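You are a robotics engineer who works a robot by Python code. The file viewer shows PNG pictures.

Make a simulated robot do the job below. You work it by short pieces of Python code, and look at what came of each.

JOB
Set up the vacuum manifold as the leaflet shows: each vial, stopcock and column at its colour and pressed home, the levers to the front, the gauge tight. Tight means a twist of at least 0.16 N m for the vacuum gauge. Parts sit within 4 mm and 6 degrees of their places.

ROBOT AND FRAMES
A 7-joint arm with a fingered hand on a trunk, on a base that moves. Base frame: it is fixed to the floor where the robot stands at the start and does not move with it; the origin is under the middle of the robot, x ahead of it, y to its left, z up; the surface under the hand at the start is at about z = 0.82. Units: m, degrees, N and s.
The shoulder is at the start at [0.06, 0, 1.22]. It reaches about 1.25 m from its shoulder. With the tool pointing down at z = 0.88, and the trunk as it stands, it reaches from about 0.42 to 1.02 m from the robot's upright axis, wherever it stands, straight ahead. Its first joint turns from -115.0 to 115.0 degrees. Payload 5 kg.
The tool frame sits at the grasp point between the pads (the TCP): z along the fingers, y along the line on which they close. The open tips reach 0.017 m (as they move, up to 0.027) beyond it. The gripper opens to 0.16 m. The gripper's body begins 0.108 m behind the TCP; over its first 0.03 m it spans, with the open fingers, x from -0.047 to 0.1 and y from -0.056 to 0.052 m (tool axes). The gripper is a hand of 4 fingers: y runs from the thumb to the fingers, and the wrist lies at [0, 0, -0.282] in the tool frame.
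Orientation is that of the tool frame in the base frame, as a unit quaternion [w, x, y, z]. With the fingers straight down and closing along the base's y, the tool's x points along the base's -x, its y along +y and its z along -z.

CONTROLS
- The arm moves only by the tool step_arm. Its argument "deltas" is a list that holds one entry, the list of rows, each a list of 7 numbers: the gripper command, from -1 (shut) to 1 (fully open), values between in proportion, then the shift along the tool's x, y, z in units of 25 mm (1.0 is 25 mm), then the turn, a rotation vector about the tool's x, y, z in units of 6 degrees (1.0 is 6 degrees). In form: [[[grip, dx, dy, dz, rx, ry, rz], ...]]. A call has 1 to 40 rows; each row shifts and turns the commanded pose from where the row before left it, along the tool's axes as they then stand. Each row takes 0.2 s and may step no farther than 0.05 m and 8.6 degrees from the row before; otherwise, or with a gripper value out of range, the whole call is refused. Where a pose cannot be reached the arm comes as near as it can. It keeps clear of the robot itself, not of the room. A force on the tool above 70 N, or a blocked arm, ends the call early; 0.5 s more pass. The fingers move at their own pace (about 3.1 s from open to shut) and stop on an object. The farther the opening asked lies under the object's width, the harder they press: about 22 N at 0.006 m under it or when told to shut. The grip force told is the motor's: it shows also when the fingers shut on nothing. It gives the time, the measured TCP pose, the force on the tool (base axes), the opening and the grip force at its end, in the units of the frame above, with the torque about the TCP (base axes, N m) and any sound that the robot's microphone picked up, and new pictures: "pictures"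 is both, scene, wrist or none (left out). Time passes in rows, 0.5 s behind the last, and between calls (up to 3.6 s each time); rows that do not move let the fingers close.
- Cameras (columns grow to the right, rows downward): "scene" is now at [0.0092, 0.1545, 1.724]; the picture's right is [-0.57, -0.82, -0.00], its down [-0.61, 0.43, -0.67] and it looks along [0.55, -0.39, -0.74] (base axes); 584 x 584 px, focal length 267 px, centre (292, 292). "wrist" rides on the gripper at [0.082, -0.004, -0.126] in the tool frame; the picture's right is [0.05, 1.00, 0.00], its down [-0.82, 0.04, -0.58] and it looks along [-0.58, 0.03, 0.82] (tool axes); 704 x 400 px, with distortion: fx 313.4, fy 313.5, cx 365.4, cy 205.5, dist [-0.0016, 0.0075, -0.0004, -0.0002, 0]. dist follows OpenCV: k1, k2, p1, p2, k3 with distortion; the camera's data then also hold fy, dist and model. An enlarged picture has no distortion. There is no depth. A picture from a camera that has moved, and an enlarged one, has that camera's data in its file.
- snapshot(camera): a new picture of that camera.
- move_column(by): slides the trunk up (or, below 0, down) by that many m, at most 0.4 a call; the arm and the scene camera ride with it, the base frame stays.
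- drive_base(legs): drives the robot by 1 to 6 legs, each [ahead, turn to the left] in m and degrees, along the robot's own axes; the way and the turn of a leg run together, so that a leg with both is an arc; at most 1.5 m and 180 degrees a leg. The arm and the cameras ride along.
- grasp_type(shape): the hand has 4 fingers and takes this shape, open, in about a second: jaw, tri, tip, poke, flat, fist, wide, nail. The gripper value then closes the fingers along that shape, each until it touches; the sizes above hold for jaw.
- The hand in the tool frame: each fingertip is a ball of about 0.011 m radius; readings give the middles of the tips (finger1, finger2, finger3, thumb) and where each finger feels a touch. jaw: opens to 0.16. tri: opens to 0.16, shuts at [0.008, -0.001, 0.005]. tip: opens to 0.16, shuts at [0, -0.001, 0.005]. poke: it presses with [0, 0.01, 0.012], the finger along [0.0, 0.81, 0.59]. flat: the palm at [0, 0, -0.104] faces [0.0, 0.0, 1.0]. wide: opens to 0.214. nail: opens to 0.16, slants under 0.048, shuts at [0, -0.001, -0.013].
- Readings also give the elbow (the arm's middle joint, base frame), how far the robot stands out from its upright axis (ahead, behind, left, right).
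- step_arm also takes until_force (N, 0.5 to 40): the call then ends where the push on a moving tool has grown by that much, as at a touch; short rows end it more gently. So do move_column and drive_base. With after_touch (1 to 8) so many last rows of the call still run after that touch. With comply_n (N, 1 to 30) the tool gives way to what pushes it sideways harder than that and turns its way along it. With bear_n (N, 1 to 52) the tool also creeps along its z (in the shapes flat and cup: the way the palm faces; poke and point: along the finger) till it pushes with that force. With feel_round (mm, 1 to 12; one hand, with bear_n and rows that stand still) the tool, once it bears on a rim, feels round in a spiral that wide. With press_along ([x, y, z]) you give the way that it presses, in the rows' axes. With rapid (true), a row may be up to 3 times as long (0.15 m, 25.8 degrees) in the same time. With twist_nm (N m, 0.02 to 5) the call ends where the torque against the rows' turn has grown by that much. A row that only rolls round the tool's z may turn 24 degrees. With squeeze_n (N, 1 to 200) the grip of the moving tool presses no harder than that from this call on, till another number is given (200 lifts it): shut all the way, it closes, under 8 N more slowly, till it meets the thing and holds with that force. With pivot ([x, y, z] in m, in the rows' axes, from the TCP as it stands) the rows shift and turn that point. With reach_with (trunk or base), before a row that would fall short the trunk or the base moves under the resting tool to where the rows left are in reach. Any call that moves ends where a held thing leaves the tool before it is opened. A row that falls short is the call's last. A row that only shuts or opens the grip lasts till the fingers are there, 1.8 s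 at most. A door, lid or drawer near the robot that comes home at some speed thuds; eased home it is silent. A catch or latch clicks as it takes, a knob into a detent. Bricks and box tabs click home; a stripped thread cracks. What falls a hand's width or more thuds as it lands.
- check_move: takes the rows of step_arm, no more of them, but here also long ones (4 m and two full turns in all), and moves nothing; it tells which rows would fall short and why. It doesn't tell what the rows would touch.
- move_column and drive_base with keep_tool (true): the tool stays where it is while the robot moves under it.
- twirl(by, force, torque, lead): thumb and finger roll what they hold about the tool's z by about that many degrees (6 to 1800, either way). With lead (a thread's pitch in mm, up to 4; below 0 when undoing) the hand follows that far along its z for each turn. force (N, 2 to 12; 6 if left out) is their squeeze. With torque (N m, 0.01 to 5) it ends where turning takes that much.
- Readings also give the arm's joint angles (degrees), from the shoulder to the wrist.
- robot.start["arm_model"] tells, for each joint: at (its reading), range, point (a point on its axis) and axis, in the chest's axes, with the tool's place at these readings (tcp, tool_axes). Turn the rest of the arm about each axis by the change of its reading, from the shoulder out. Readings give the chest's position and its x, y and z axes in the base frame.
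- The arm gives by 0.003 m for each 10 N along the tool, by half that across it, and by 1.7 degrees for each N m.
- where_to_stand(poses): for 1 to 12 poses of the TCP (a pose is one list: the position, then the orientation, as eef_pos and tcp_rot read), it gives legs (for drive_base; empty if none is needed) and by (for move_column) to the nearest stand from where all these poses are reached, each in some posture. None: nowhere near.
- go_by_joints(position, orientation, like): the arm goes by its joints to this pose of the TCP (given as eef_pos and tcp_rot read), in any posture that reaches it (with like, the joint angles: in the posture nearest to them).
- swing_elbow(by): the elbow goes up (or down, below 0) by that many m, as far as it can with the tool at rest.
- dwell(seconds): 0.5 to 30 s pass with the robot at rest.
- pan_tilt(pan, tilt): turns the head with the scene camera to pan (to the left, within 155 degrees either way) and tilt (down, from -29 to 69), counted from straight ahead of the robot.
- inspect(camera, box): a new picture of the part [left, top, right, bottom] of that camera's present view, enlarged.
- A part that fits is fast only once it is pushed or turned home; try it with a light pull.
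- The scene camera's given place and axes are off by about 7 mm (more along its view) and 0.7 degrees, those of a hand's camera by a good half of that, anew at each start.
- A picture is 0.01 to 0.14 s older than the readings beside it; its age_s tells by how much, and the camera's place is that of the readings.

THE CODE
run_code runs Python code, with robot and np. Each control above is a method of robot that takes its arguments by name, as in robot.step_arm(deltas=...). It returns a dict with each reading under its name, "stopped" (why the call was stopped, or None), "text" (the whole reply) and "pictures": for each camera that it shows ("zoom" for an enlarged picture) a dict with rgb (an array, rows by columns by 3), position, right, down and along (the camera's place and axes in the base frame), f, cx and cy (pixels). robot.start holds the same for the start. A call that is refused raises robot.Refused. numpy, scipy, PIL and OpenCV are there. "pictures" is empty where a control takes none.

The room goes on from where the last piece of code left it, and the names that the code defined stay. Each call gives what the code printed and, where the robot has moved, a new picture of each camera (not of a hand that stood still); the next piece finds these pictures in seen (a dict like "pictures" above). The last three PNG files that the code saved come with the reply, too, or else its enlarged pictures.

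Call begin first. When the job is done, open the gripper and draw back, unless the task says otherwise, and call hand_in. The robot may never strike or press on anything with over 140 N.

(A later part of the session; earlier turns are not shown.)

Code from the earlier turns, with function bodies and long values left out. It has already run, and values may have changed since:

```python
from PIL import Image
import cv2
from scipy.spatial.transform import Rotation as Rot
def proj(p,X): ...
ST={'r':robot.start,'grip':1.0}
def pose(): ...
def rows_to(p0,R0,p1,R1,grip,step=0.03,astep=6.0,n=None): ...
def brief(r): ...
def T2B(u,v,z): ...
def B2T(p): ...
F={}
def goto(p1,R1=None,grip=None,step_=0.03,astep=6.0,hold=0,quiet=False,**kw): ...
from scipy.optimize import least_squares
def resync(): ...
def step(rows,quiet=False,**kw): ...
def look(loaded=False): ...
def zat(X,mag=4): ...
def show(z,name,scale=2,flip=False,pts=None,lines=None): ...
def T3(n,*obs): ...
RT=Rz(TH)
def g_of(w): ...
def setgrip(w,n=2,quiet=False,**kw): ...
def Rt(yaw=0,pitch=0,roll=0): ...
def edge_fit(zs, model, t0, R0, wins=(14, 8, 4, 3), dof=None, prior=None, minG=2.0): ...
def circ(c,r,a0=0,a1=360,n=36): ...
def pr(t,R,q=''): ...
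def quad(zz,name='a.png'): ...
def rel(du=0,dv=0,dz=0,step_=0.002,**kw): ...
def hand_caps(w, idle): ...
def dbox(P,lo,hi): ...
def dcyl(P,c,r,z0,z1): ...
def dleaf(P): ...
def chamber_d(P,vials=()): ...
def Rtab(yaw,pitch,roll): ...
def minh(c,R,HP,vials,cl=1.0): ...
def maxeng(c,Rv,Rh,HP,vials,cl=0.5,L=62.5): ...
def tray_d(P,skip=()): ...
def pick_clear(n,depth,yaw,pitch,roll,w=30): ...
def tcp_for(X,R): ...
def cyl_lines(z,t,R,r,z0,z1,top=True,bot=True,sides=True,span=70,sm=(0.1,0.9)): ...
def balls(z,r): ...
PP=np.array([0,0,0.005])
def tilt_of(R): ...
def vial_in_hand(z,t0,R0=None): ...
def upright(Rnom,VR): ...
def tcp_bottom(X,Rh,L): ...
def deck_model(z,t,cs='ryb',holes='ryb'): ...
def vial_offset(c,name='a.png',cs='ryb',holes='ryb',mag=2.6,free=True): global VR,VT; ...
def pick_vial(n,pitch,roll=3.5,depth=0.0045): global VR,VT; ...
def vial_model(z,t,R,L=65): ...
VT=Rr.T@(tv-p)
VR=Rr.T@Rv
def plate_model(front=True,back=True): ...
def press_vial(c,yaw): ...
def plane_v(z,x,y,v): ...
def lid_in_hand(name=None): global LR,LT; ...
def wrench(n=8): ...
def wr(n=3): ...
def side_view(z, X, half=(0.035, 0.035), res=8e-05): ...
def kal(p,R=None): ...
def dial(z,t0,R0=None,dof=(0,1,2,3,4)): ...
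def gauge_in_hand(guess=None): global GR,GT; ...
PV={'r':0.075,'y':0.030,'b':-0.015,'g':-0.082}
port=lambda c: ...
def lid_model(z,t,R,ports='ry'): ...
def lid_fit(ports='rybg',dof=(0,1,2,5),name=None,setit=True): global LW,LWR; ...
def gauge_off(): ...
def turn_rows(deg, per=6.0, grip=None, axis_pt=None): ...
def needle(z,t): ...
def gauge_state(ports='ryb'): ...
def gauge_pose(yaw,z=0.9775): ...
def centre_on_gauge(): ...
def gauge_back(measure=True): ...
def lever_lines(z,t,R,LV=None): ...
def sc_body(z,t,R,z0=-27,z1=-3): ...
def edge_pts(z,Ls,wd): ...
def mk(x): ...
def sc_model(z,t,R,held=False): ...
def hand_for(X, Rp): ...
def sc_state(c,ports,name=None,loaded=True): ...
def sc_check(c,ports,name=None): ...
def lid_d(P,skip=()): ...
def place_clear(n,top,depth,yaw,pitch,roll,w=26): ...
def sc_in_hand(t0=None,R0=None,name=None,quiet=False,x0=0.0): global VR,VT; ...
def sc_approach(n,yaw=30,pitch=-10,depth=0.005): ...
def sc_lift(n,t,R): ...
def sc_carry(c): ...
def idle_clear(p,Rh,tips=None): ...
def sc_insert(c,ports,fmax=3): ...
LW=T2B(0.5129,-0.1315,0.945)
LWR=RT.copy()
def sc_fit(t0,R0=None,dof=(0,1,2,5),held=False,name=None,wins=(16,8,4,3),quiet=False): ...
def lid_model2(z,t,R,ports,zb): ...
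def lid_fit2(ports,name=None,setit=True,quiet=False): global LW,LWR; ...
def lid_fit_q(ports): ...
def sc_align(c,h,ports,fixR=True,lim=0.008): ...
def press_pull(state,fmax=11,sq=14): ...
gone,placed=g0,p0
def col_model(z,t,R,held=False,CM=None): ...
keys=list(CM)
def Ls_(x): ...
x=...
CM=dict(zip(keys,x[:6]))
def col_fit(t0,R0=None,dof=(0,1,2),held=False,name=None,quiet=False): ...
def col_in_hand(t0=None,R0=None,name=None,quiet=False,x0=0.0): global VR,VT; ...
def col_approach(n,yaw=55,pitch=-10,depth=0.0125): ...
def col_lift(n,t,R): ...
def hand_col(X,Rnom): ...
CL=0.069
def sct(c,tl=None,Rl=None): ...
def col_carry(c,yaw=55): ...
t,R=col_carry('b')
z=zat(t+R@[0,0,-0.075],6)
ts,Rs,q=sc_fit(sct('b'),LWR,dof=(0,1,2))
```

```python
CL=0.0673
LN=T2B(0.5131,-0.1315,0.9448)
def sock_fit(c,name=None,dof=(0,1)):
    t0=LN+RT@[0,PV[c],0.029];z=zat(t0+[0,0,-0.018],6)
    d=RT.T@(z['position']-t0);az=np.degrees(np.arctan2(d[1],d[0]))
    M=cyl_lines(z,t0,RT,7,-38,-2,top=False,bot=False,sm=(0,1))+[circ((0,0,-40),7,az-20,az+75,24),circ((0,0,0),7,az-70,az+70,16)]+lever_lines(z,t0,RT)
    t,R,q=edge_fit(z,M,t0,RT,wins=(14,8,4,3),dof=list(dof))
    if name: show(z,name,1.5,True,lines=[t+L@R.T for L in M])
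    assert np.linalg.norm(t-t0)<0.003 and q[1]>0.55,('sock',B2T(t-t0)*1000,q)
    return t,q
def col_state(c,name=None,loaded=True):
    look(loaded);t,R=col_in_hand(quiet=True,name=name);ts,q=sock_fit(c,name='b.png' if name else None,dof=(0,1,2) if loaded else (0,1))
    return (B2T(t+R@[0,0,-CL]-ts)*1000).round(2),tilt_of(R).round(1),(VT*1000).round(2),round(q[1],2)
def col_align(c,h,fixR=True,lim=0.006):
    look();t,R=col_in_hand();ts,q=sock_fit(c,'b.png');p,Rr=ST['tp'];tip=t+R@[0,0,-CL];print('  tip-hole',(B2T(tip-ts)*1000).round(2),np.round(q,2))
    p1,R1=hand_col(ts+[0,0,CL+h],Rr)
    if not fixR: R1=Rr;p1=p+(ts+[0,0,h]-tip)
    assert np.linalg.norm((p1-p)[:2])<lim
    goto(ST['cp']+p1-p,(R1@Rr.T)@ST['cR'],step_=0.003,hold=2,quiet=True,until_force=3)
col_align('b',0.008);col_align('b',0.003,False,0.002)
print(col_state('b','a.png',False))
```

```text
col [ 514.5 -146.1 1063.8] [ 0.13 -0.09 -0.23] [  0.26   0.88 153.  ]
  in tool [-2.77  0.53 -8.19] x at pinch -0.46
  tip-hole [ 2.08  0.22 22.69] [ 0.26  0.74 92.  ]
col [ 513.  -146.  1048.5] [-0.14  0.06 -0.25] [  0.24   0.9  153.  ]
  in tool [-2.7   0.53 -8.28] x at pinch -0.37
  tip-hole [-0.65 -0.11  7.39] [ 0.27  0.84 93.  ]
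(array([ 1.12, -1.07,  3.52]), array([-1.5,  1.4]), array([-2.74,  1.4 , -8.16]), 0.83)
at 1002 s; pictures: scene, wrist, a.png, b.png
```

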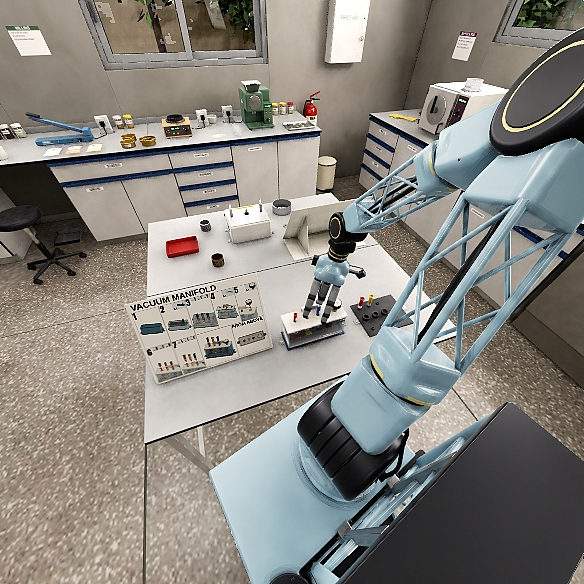

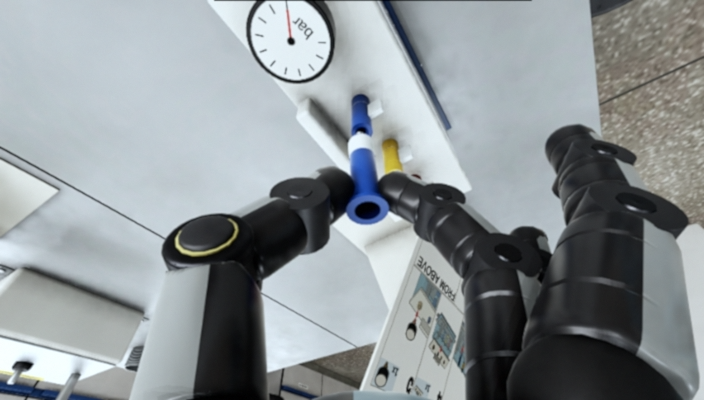

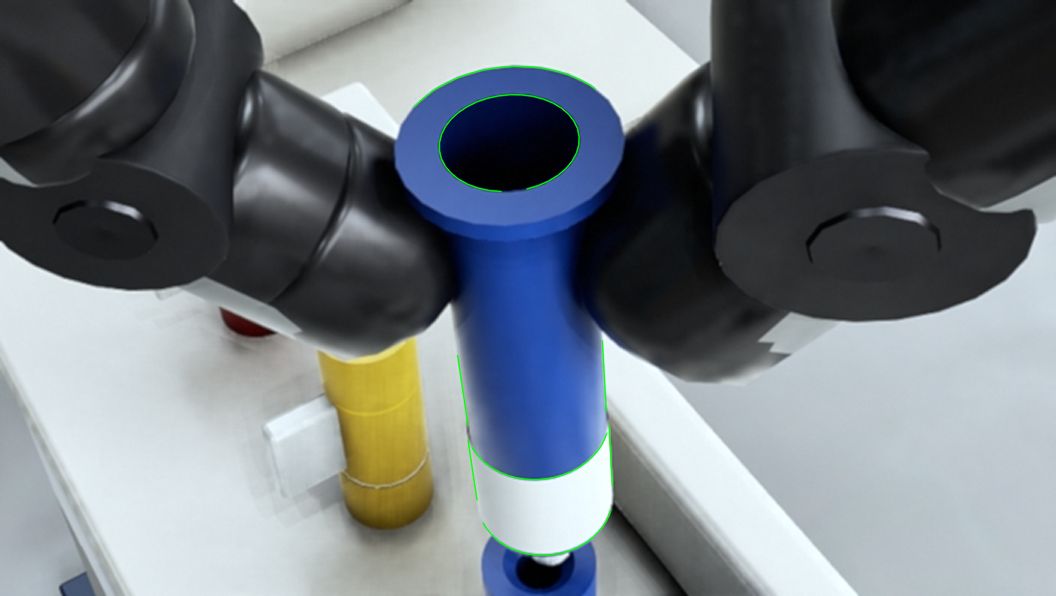

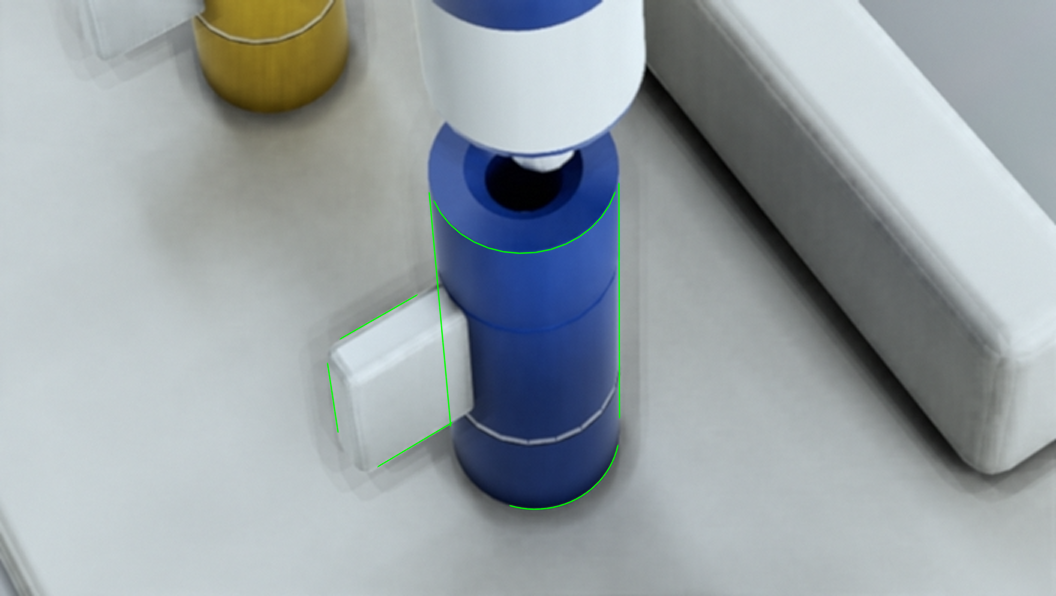

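```python
def col_insert(c,fmax=3):
    for i in range(3):
        s=col_state(c,loaded=False)
        if np.hypot(*s[0][:2])<0.7: break
        assert np.hypot(*s[0][:2])<3.5
        rel(du=-s[0][0]*0.8,dv=-s[0][1]*0.8,hold=2,quiet=True)
    print(s)
    for i in range(14):
        r=rel(dz=-1.5,step_=0.00075,hold=3,quiet=True);f=B2T(r['mean force'])
        s=col_state(c,loaded=f[2]>1);print(i,f.round(2),*s,r['stopped'])
        if f[2]>fmax or np.hypot(f[0],f[1])>2.2 or np.hypot(*s[1])>5: break
        if s[0][2]<-3 and np.hypot(*s[1])>0.8 and f[2]<1:   # tip is in: move the top over it
            k=np.clip(-np.tan(np.radians(s[1]))*54*0.6,-0.7,0.7);rel(du=k[0],dv=k[1],quiet=True)
    return s
col_insert('b');col_state('b','a.png')
```

```text
(array([ 0.59, -0.28,  4.05]), array([-1.4,  1.4]), array([-2.73,  1.4 , -8.17]), 0.74)
0 [-0.24  0.28 -0.43] [-0.23  0.24  2.35] [-1.4  1.4] [-2.67  1.4  -8.25] 0.78 None
1 [-0.12 -0.09 -0.09] [0.03 0.05 0.86] [-1.4  1.4] [-2.65  1.4  -8.27] 0.8 None
2 [0.09 0.28 0.11] [ 0.11 -0.04 -0.37] [-1.4  1.4] [-2.66  1.4  -8.26] 0.84 None
3 [ 0.13  0.   -0.41] [ 0.2  -0.15 -1.55] [-1.4  1.4] [-2.68  1.4  -8.23] 0.77 None
4 [-0.17  0.06 -0.11] [-0.11  0.13 -3.1 ] [-1.4  1.2] [-2.62  1.29 -8.27] 0.76 None
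5 [-0.39  0.05 -0.25] [ 0.59 -0.09 -4.44] [-1.2  0.9] [-2.59  1.21 -8.29] 0.73 None
6 [-0.33  0.1  -0.05] [ 0.67 -0.03 -5.91] [-0.3  0.6] [-2.71  1.03 -8.23] 0.77 None
7 [-0.35  0.28  0.08] [ 0.77  0.15 -7.44] [-0.4  0.6] [-2.68  1.03 -8.25] 0.77 None
8 [-0.25  0.34  2.73] [ 0.48  0.66 -8.17] [-0.   0.3] [-2.7   0.83 -8.64] 0.8 None
9 [-0.28  0.4   5.47] [ 0.49  0.65 -8.19] [0.  0.3] [-2.78  0.8  -8.87] 0.84 None
at 1015 s; pictures: scene, wrist, a.png, b.png
```

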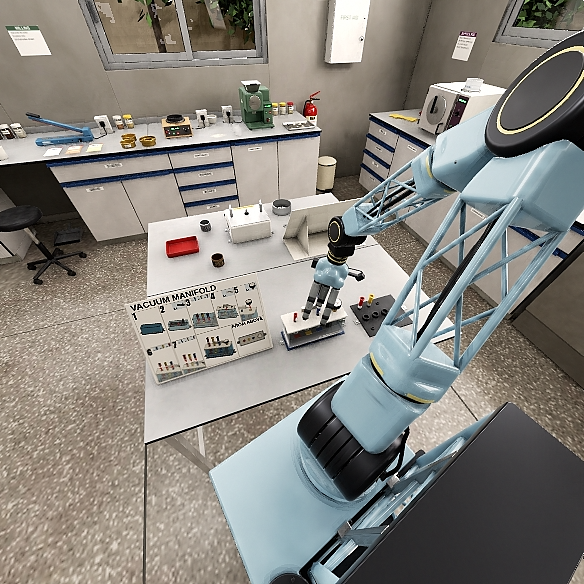

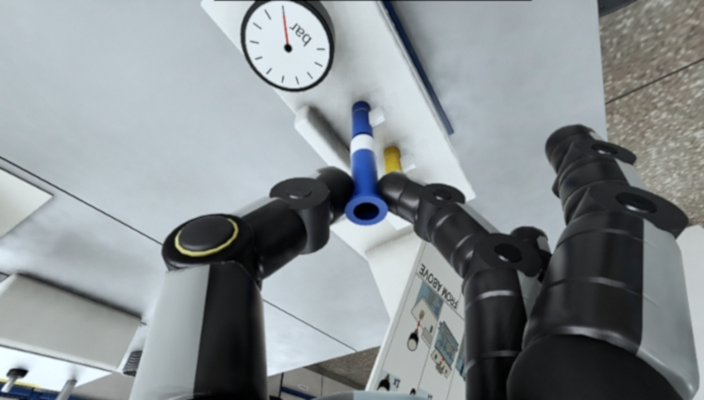

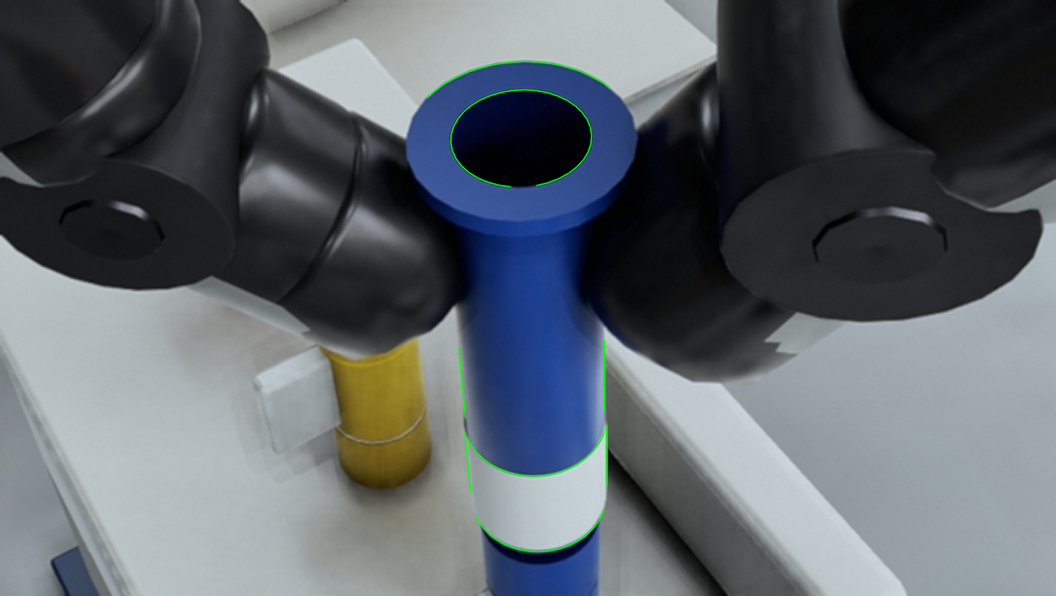

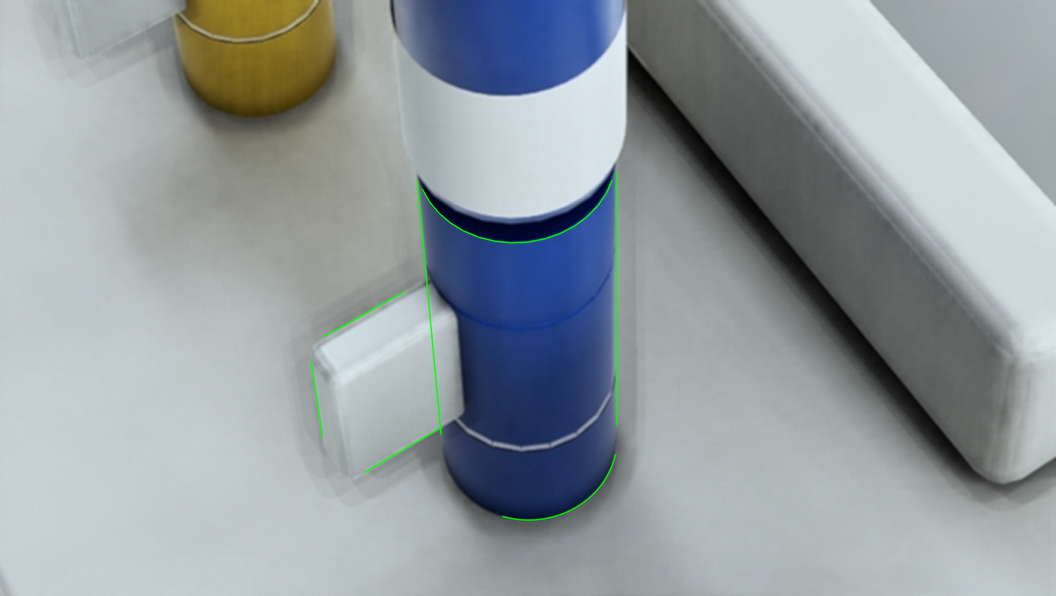

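```python
press_pull(lambda:col_state('b'),fmax=12,sq=16)
col_state('b','a.png')
```

```text
[[0.0296, 0.0939, 0.0047], [0.0, 0.0146, 0.0059], [-0.0304, 0.0953, 0.0048], [0.0001, -0.0171, 0.0025]] [83.9, 65.1]
pressed [ 0.05  0.33 13.72] [ 0.24 -0.04 -7.09] [-0.1  0.2] [-2.82  0.72 -9.94] 0.86 [83.8, 64.8] None
Traceback (most recent call last):
  File "code137", line 15, in press_pull
    print('pulled',wrench(3)[0].round(2),*state())
                                          ~~~~~^^
  File "code148", line 2, in <lambda>
    press_pull(lambda:col_state('b'),fmax=12,sq=16)
                      ~~~~~~~~~^^^^^
  File "code146", line 13, in col_state
    look(loaded);t,R=col_in_hand(quiet=True,name=name);ts,q=sock_fit(c,name='b.png' if name else None,dof=(0,1,2) if loaded else (0,1))
                                                            ~~~~~~~~^^^^^^^^^^^^^^^^^^^^^^^^^^^^^^^^^^^^^^^^^^^^^^^^^^^^^^^^^^^^^^^^^^^
  File "code146", line 10, in sock_fit
    assert np.linalg.norm(t-t0)<0.003 and q[1]>0.55,('sock',B2T(t-t0)*1000,q)
           ^^^^^^^^^^^^^^^^^^^^^^^^^^^^^^^^^^^^^^^^
AssertionError: ('sock', array([ 1.2505, -0.7717,  3.1578]), (0.32675792154175287, 0.8333333333333334, 66))
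at 1039 s; pictures: scene, wrist, 1768_zoom.png, 1785_zoom.png, 1786_zoom.png
```

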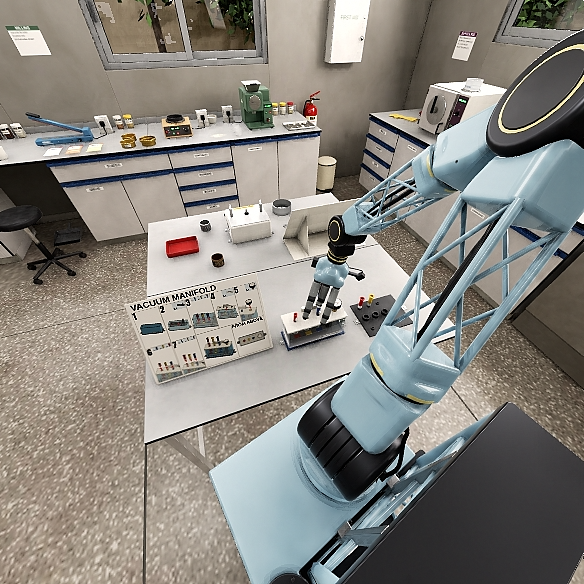

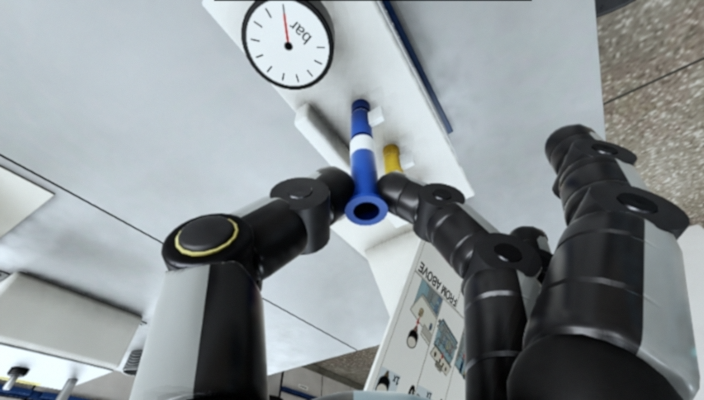

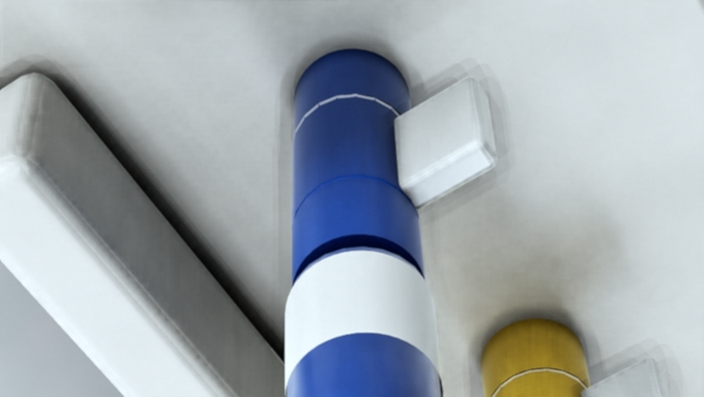

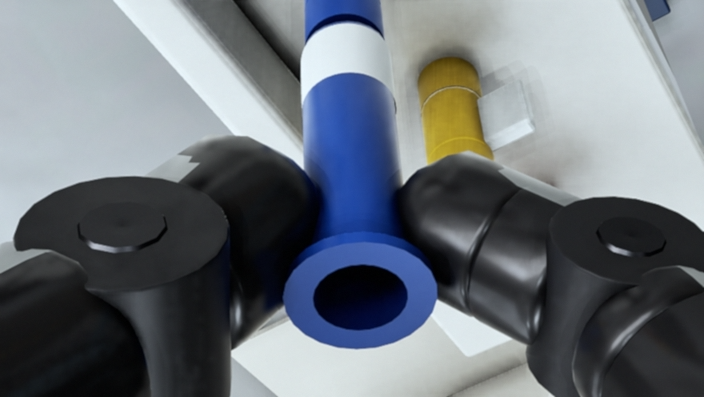

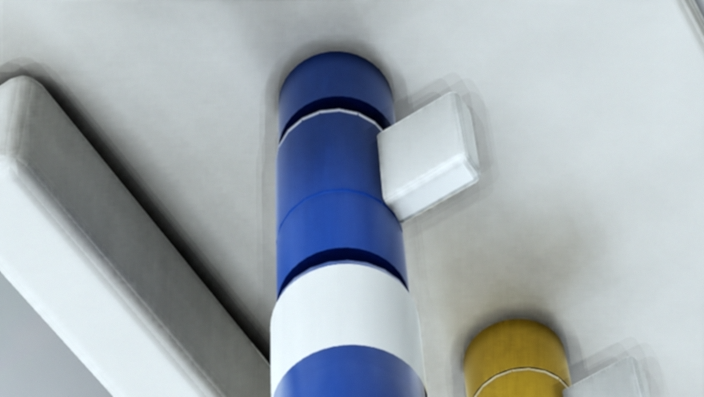

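```python
print(wrench(3))
def seam(c,name,mag=6):
    z=zat(LN+RT@[0,PV[c],0.012],mag);im=z['rgb'][::-1,::-1][:,232:472];return im
ims=[]
for i in range(12):
    look(True);ims.append(seam('b',None))
    r=rel(dz=-0.8,step_=0.0004,hold=3,quiet=True);f=B2T(r['mean force']);print(i,f.round(2),r['eef_pos'][2],r.get('sound'))
    if f[2]>12: break
look(True);ims.append(seam('b',None))
k=np.linspace(0,len(ims)-1,6).round().astype(int);print(k)
Image.fromarray(np.hstack([ims[i] for i in k])).save('a.png')
```

```text
(array([-0.097 ,  0.4295, -0.07  ]), array([ 0.0056,  0.0049, -0.01  ]))
0 [-0.24  0.27 -0.15] 1.0274 None
1 [-0.13 -0.17  0.16] 1.0255 None
2 [-0.1   0.26 -0.15] 1.0244 None
3 [ 0.31  0.33 -0.1 ] 1.0245 None
4 [-0.06  0.21  0.99] 1.0235 None
5 [-0.    0.04  2.75] 1.0233 None
6 [0.24 0.25 5.68] 1.0231 None
7 [0.07 0.2  5.8 ] 1.0231 None
8 [ 0.19 -0.14  8.8 ] 1.0234 None
9 [ 0.01  0.56 11.12] 1.0223 None
10 [ 0.05  0.35 11.9 ] 1.0222 None
11 [-0.05  0.15 14.53] 1.022 None
[ 0  2  5  7 10 12]
at 1054 s; pictures: scene, wrist, a.png
```

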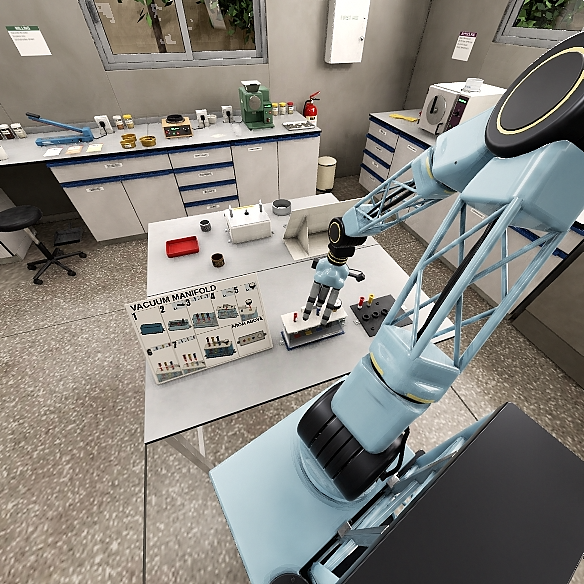

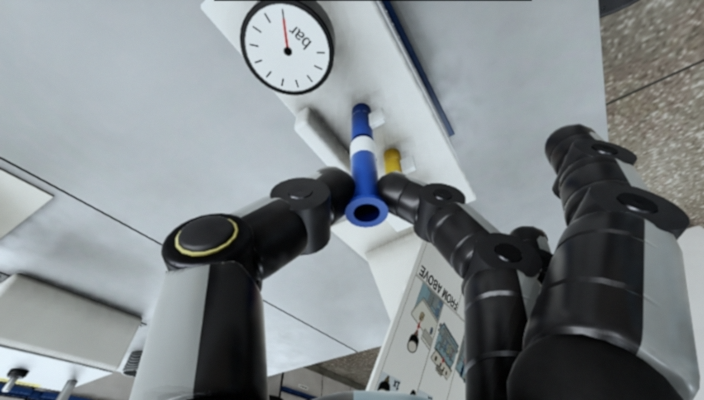

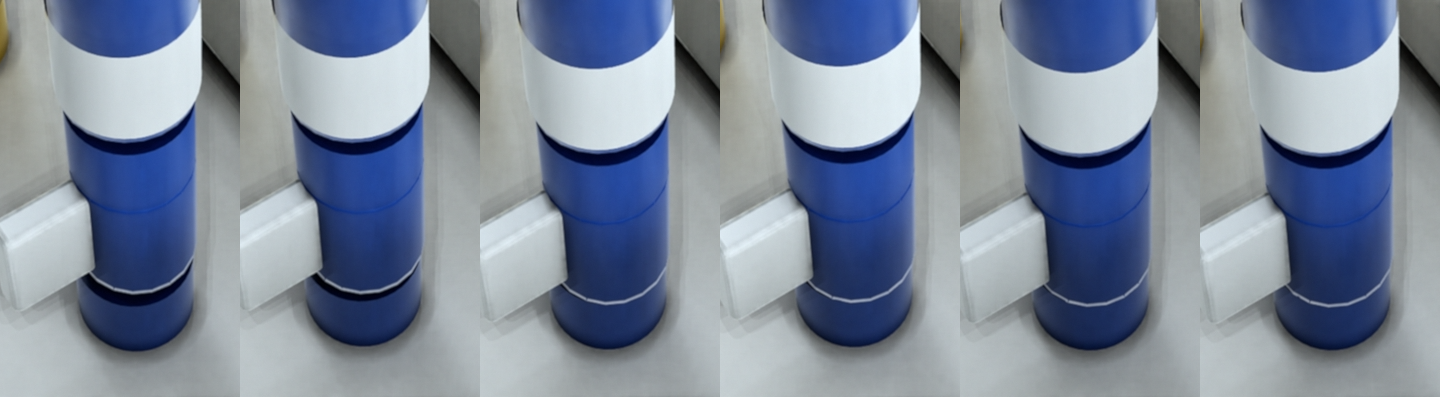

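```python
def gentle_pull(c,target=-0.9,verbose=True):
    f=B2T(ST['r'].get('mean force',ST['r']['force']));log=[]
    while f[2]>4:
        r=rel(dz=min(1.5,(f[2]-2)/6),step_=0.0005,hold=3,quiet=True);f=B2T(r['mean force']);log.append(round(f[2],1))
    free=0
    for i in range(30):
        r=rel(dz=0.2,step_=0.0002,hold=6,quiet=True);f=B2T(r['mean force']);log.append(round(f[2],1))
        if f[2]<0.4: free+=1
        if f[2]<target or free>9: break
    F_=wrench(6)[0];print([float(x) for x in log],'hold',F_.round(2))
    look(True);return F_[2],seam(c,None)
fz,im=gentle_pull('b');Image.fromarray(cv2.resize(np.ascontiguousarray(im),None,fx=2,fy=2)).save('a.png')
```

```text
[11.8, 6.4, 6.4, 3.4, 3.6, 3.3, 1.2, 1.0, 1.2, 1.3, 1.1, 0.7, 0.7, -0.4, -0.2, -0.0, -0.3, -0.3, 0.1, -0.2, -0.0, -0.2, -0.2] hold [-0.08  0.33 -0.2 ]
at 1090 s; pictures: scene, wrist, a.png
```

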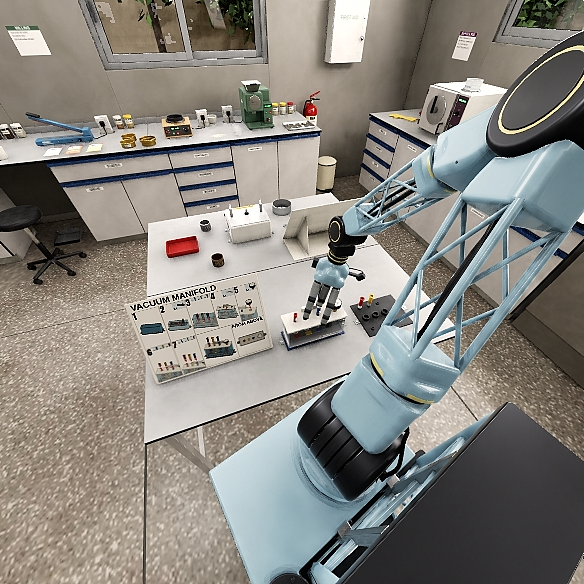

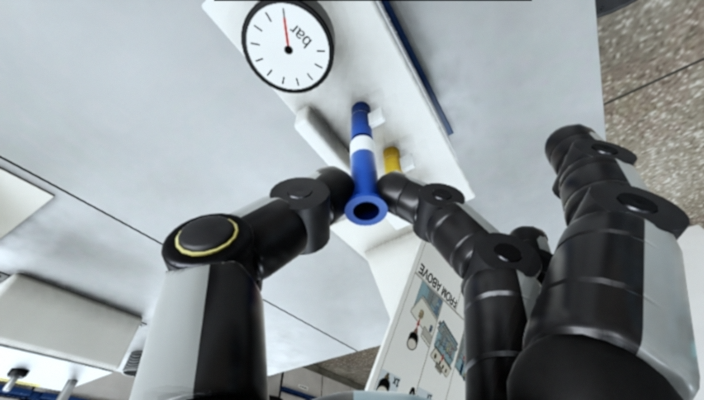

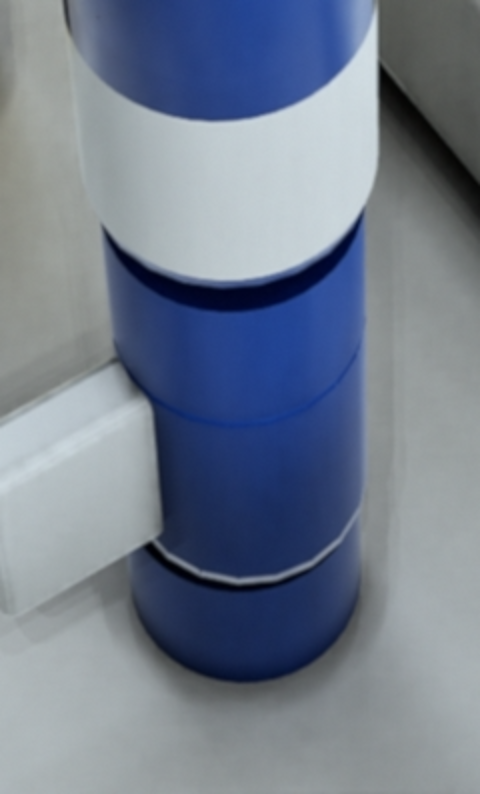

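```python
look();t0=LN+RT@[0,PV['b'],0.030];z=zat(t0+[0,0,-0.018],6)
d=RT.T@(z['position']-t0);az=np.degrees(np.arctan2(d[1],d[0]))
M=cyl_lines(z,t0,RT,7,-28,-2,top=False,bot=False,sm=(0,1))+[circ((0,0,0),7,az-70,az+70,16)]+lever_lines(z,t0,RT)
t,R,q=edge_fit(z,M,t0,RT,wins=(14,8,4,3),dof=[0,1,5]);pr(t,R,q)
print(col_in_hand()[0])
r=rel(dz=4.5,step_=0.001,hold=4,quiet=True);print(B2T(r['mean force']).round(2))
r=setgrip(0.0,n=3,squeeze_n=21,quiet=True)
log=[]
for i in range(20):
    r=rel(dz=-1.0,step_=0.001,hold=3,quiet=True);f=B2T(r['mean force']);log.append(f.round(1).tolist())
    if f[2]>19 or np.hypot(f[0],f[1])>3: break
print(log);print(wrench(3));print(r['text'])
fz,im=gentle_pull('b');Image.fromarray(cv2.resize(np.ascontiguousarray(im),None,fx=2,fy=2)).save('a.png')
```

```text
[ 513.6 -145.7  974.8] [ 0.   0.  -1.6] (0.266292534159704, 0.8181818181818182, 66)
col [ 512.9 -146.3 1035.6] [ 0.36 -0.62 -0.35] [  0.22   0.87 159.  ]
  in tool [-2.55  0.73 -8.96] x at pinch -0.31
[ 0.458  -0.2733  1.0356]
[-0.02  0.13  0.25]
[[-0.2, 0.3, 0.0], [-0.2, 0.5, 0.4], [-0.4, 0.1, -0.0], [0.2, -0.2, -0.3], [-0.0, 0.4, -0.3], [0.0, 0.5, 0.0], [0.1, 0.1, 1.2], [0.4, 0.1, 3.1], [0.1, 0.3, 5.7], [0.3, 0.2, 8.6], [0.3, 0.1, 9.1], [-0.0, 0.3, 11.4], [0.0, 0.1, 14.9], [0.2, -0.1, 17.1], [-0.6, -0.0, 19.7]]
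(array([-0.0801,  0.0028, 19.34  ]), array([ 0.049 ,  0.0234, -0.0133]))
time_s: 1106.8
eef_pos: [0.4582, -0.2741, 1.0211]
tcp_rot: [0.073, -0.341, 0.936, 0.049]
force: [-0.7, -0.2, 19.3]
mean force: [-0.57, 0.14, 19.72]
wrist_torque: [0.03, 0.01, -0.01]
opening: 0.0126
finger_force: 21.4
shape: tip
fingertips: [[0.0296, 0.0939, 0.0047], [-0.0002, 0.0149, 0.0043], [-0.0304, 0.0953, 0.0048], [0.0001, -0.0156, 0.0034]]
touch: [-, [-0.0004, 0.0076, 0.0046], -, [0.0009, -0.007, 0.0025]]
joint angles: [85.8, 31.0, 53.9, 129.1, -26.4, 34.3, -144.0]
elbow: [0.1149, -0.2734, 1.6333]
joints allow a turn about the tool's z of: [360.0, -60.0]
trunk travel left (down, up): [-0.576, 0.414]
robot x, y, heading: [-0.0015, -0.0003, -0.2]
stands out: [0.514, 0.31, 0.35, 0.384]
chest position: [0.0002, 0.0013, 1.2208]
chest axes: [[1.0, 0.0, 0.0005], [0.0, 1.0, -0.0003], [-0.0005, 0.0003, 1.0]]
head pan, tilt: [-35.0, 47.8]
[14.6, 11.4, 8.6, 3.5, 3.8, 3.9, 3.8, 3.1, 3.3, 3.4, 3.3, 1.2, 1.2, 1.1, 1.0, 1.2, 1.4, 0.5, -0.1, -0.2, -0.0, -0.3, -0.0, -0.2, -0.2, -0.1, -0.2, -0.5] hold [-0.26  0.37 -0.24]
at 1153 s; pictures: scene, wrist, a.png
```

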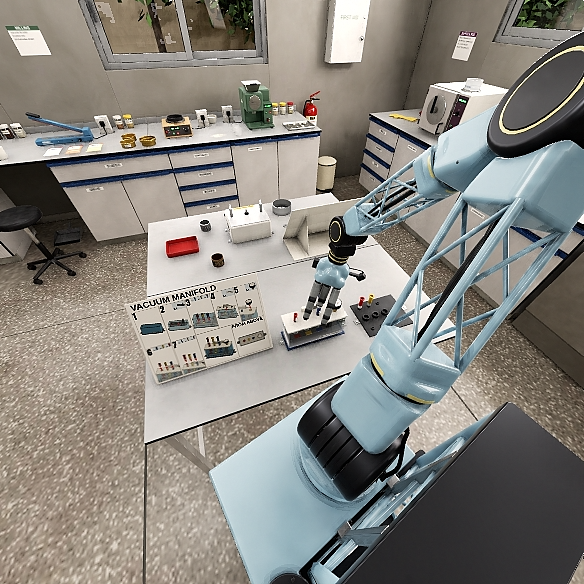

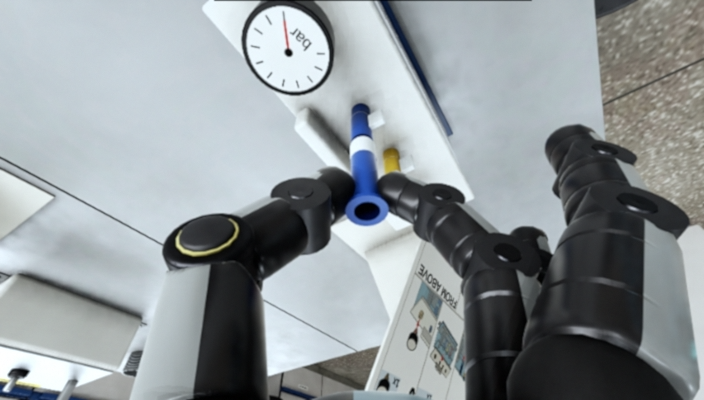

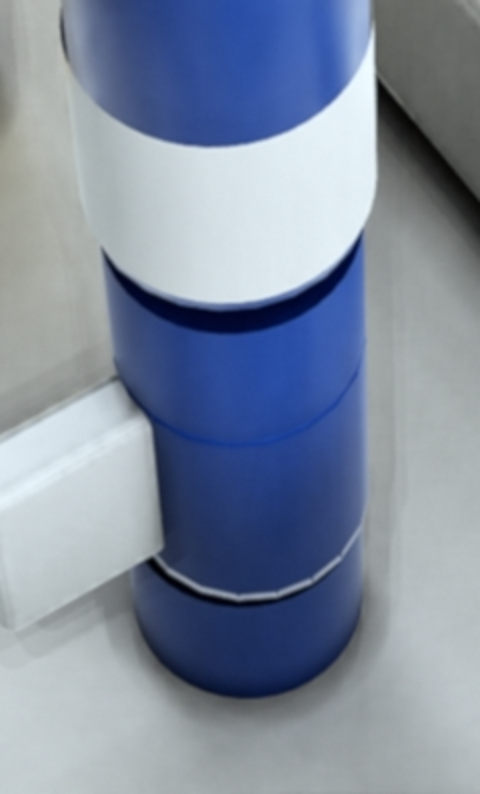

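```python
for i in range(8):
    r=rel(dz=-0.7,step_=0.0007,hold=3,quiet=True);f=B2T(r['mean force'])
    if f[2]>1.5: break
print(f)
r=setgrip(0.027,n=4,quiet=True);resync();brief(r)
placed.add('cb')
def place_clear2(c,top,depth,yaw,pitch,roll,w):
    P,Rr=hand_caps(w,[0,0.5,1]);R=Rtab(yaw,pitch,roll)
    X=B2T(LN)*1000+[0,PV[c]*1000,top]
    Pw=P@R.T+X-[0,0,depth]-R@[0,-1,5]
    d=lid_d(Pw,skip=('s'+c,'c'+c))-Rr;i=d.argmin()
    return round(float(d[i]),1),P[i].round(0).tolist()
for yaw in (30,35,40,45,50):
    print(yaw,[place_clear2('b',29,d,yaw,-10,2,w) for w,d in ((10,7.5),(22,5),(27,5))])
look();t0=LN+RT@[0,PV['b'],0.029];z=zat(t0+[0,0,-0.018],6)
t,R,q=edge_fit(z,M,t0,RT,wins=(14,8,4,3),dof=[0,1,5]);pr(t,R,q);show(z,'a.png',1.5,True,lines=[t+L@R.T for L in M])
```

```text
[-0.5774  0.8087  1.72  ]
t=1158.6 p=[ 0.4568 -0.2754  1.0234] rpy=[ 2.47 -9.68 39.93] F=[0.3, -0.2, -0.5] T=[-0.02, 0.01, 0.03] open=0.0271 ff=0.0 stop=None {'mean force': [-0.09, -0.15, 0.01], "joints allow a turn about the tool's z of": [360.0, -60.0]}
30 [(4.1, [-30.0, 95.0, 5.0]), (5.7, [0.0, -36.0, -16.0]), (4.5, [0.0, -38.0, -16.0])]
35 [(7.8, [0.0, -17.0, 4.0]), (6.4, [0.0, -23.0, 4.0]), (5.3, [0.0, -26.0, 4.0])]
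40 [(6.8, [0.0, -17.0, 4.0]), (5.3, [0.0, -23.0, 4.0]), (4.2, [0.0, -26.0, 4.0])]
45 [(6.0, [0.0, -17.0, 4.0]), (4.4, [0.0, -23.0, 4.0]), (3.3, [0.0, -26.0, 4.0])]
50 [(5.2, [0.0, -17.0, 4.0]), (3.6, [0.0, -23.0, 4.0]), (2.5, [0.0, -26.0, 4.0])]
[ 513.8 -146.2  973.8] [ 0.    0.   -1.22] (0.38884451603766534, 0.7575757575757576, 66)
at 1159 s; pictures: scene, wrist, a.png
```

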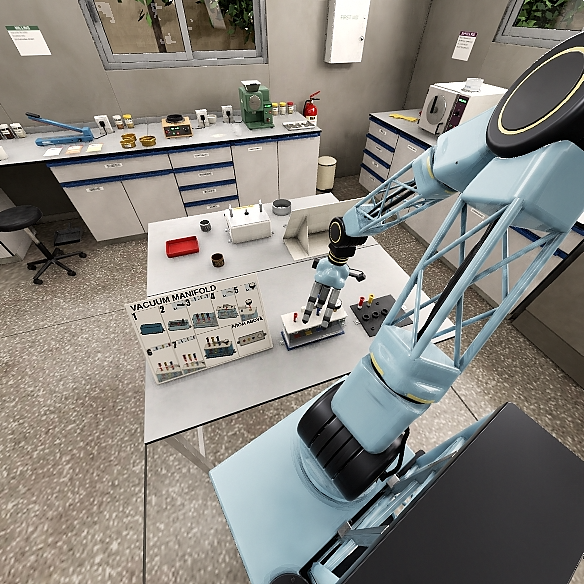

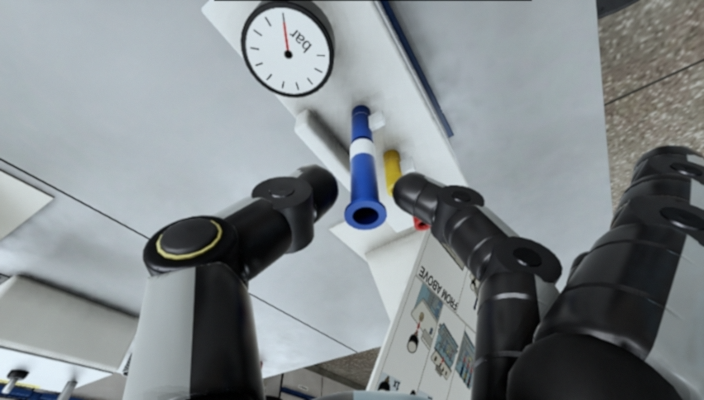

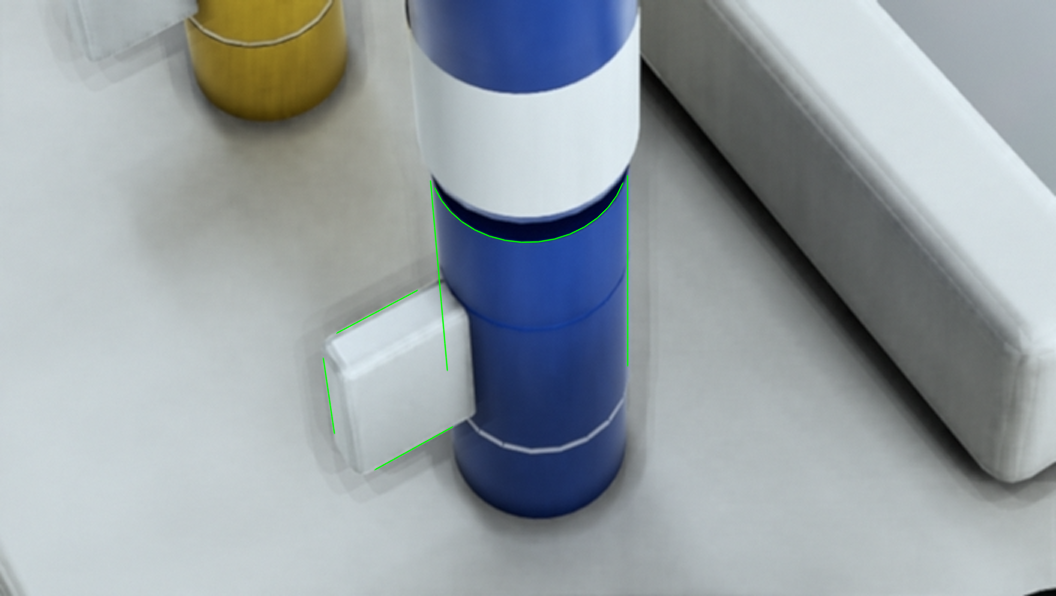

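```python
def sc2_model(z,t,R,held):
    d=R.T@(z['position']-t);az=np.degrees(np.arctan2(d[1],d[0]));s=1 if np.sin(np.radians(az-180))>0 else -1
    M=[circ((0,0,0),7,az-50,az+50,16),cyl_lines(z,t,R,7,-28,-21 if held else -3,top=False,bot=False,sm=(0,1))[(s+1)//2]]
    M+=[circ((0,0,59.3+CM['zw1']),CM['rw'],az-70,az+70,24),circ((0,0,59.3+CM['zw0']),CM['rw'],az-50,az+50,20)]
    M+=cyl_lines(z,t,R,CM['rb'],20,34,top=False,bot=False,sm=(0,1))
    return M+lever_lines(z,t,R)
def sc2_state(c,name=None,held=True,loaded=True):
    global S2
    look(loaded);tl,Rl=lid_fit_q(c);P=tl+Rl@[0,PV[c],0.029];z=zat(P+[0,0,-0.003],3.6)
    t,R=P,Rl@Rot.from_euler('z',S2,degrees=True).as_matrix()
    t,R,q=edge_fit(z,sc2_model(z,t,R,held),t,R,wins=(16,10),dof=[0,1,5])
    t,R,q=edge_fit(z,sc2_model(z,t,R,held),t,R,wins=(10,6,4,3),dof=[0,1,2,3,4,5])
    if name: show(z,name,1.5,True,lines=[t+L@R.T for L in sc2_model(z,t,R,held)])
    e=Rot.from_matrix(Rl.T@R).as_euler('xyz',degrees=True);S2=e[2];ST['s2']=(t,R,P)
    return (B2T(t-P)*1000).round(2),e.round(1),round(q[1],2)
S2=0
Rp=Rt(32,-10,2);X=t.copy()
r=goto(tcp_for(X+[0,0,0.044],Rp),Rp,step_=0.004,astep=3,hold=2,quiet=True,until_force=2.5);assert not r['stopped']
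r=goto(tcp_for(X+[0,0,0.010],Rp),Rp,step_=0.004,hold=3,quiet=True,until_force=2.5);assert not r['stopped']
print(sc2_state('b','a.png',False,False));P=ST['s2'][2];p,Rr=ST['tp'];print(Rr.T@(P+[0,0,0.01]-p-Rr@PP)*1000)
```

```text
(array([ 1.18,  0.6 , -1.51]), array([-1. ,  1.8, -1.1]), 0.72)
[ 0.0644 -0.4429 -0.8145]
at 1163 s; pictures: scene, wrist, a.png
```

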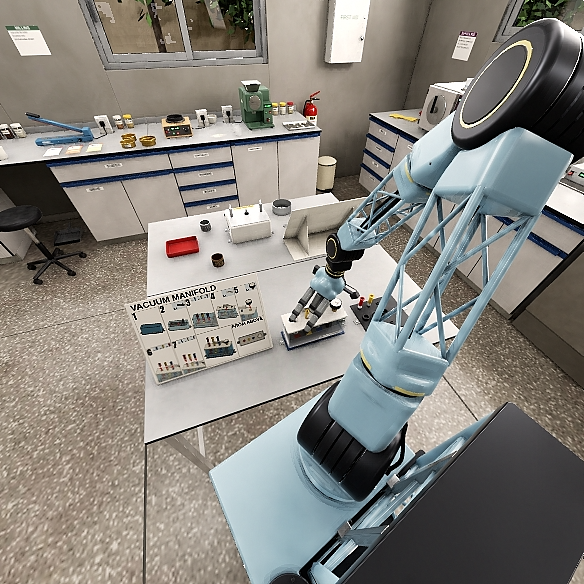

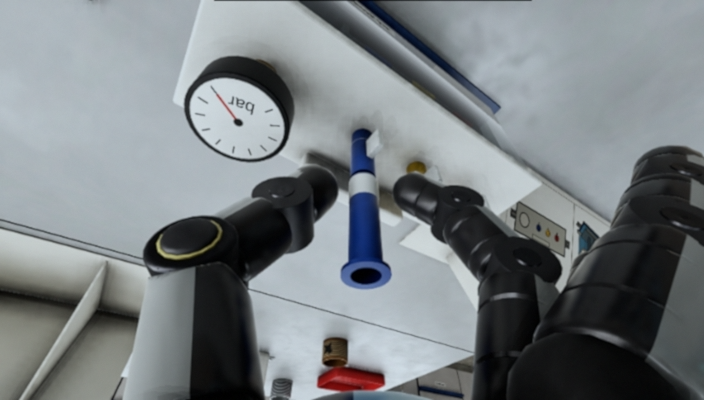

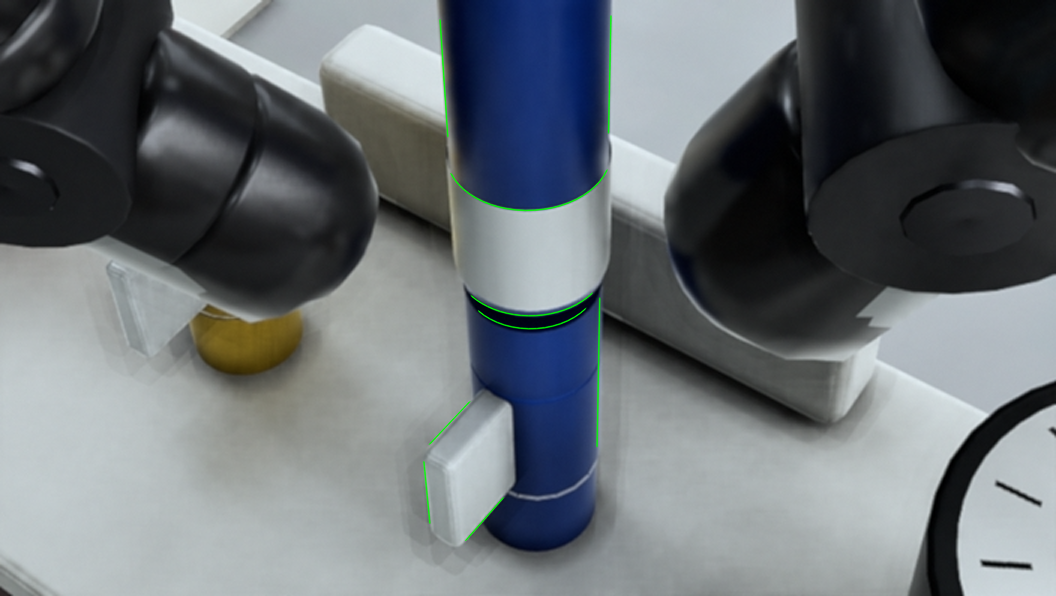

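```python
def sc2_model(z,t,R,held):
    d=R.T@(z['position']-t);az=np.degrees(np.arctan2(d[1],d[0]));s=1 if np.sin(np.radians(az-180))>0 else -1
    M=[circ((0,0,0),7,az-50,az+50,16),cyl_lines(z,t,R,7,-28,-21 if held else -3,top=False,bot=False,sm=(0,1))[(s+1)//2]]
    M+=[circ((0,0,60+CM['zw1']),CM['rw'],az-70,az+70,24),circ((0,0,60+CM['zw0']),CM['rw'],az-50,az+50,20)]
    M+=cyl_lines(z,t,R,CM['rb'],20,34,top=False,bot=False,sm=(0,1))
    return M+lever_lines(z,t,R)
print(sc2_state('b',None,False,False))
r=step(rows_to(ST['cp'],ST['cR'],ST['cp']+[0,0,-0.0155],ST['cR'],g_of(0.023),0.002)+[[g_of(0.023),0,0,0,0,0,0]]*2,until_force=2.5);assert not r['stopped']
print(sc2_state('b',None,True,False));P=ST['s2'][2];p,Rr=ST['tp'];print(Rr.T@(P+[0,0,-0.0065]-p-Rr@PP)*1000)
r=setgrip(0.0,n=5,squeeze_n=10,quiet=True);brief(r)
print(sc2_state('b','a.png'),idle_clear(*pose()))
```

```text
(array([ 1.37,  0.71, -2.21]), array([-0.7,  1.3, -1.6]), 0.85)
t=1165.6 p=[ 0.4592 -0.2735  0.9746] rpy=[  2.08 -10.17  17.02] F=[0.4, -0.2, -0.7] T=[0.0, -0.02, -0.02] open=0.0238 ff=0.0 stop=None {'mean force': [0.31, -0.07, -0.43], "joints allow a turn about the tool's z of": [360.0, -90.0]}
(array([ 1.17,  0.6 , -1.59]), array([-0.9,  1.7,  0.1]), 0.76)
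[ 0.5418 -0.1219  1.0045]
t=1168.2 p=[ 0.4592 -0.2735  0.9746] rpy=[  2.08 -10.17  17.02] F=[0.3, 0.2, 0.8] T=[0.01, 0.02, 0.03] open=0.011 ff=10.4 stop=None {'mean force': [0.16, 0.17, 0.11], 'touch': [None, [0.0016, 0.0057, 0.0057], None, [-0.0008, -0.0066, 0.0038]], "joints allow a turn about the tool's z of": [360.0, -90.0]}
Traceback (most recent call last):
  File "code154", line 12, in <module>
    print(sc2_state('b','a.png'),idle_clear(*pose()))
          ~~~~~~~~~^^^^^^^^^^^^^
  File "code153", line 10, in sc2_state
    look(loaded);tl,Rl=lid_fit_q(c);P=tl+Rl@[0,PV[c],0.029];z=zat(P+[0,0,-0.003],3.6)
                       ~~~~~~~~~^^^
  File "code135", line 17, in lid_fit_q
    def lid_fit_q(ports): return lid_fit2(ports,setit=False,quiet=True)
                                 ~~~~~~~~^^^^^^^^^^^^^^^^^^^^^^^^^^^^^^
  File "code135", line 14, in lid_fit2
    assert np.linalg.norm(t-LW0)<0.003 and q[1]>0.6,('lid fit',B2T(t-LW0)*1000,q)
           ^^^^^^^^^^^^^^^^^^^^^^^^^^^^^^^^^^^^^^^^
AssertionError: ('lid fit', array([-1.0949,  0.207 ,  2.9925]), (0.7982602162986268, 0.5581395348837209, 43))
at 1168 s; pictures: scene, wrist, 1947_zoom.png, 1951_zoom.png, 1952_zoom.png
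```

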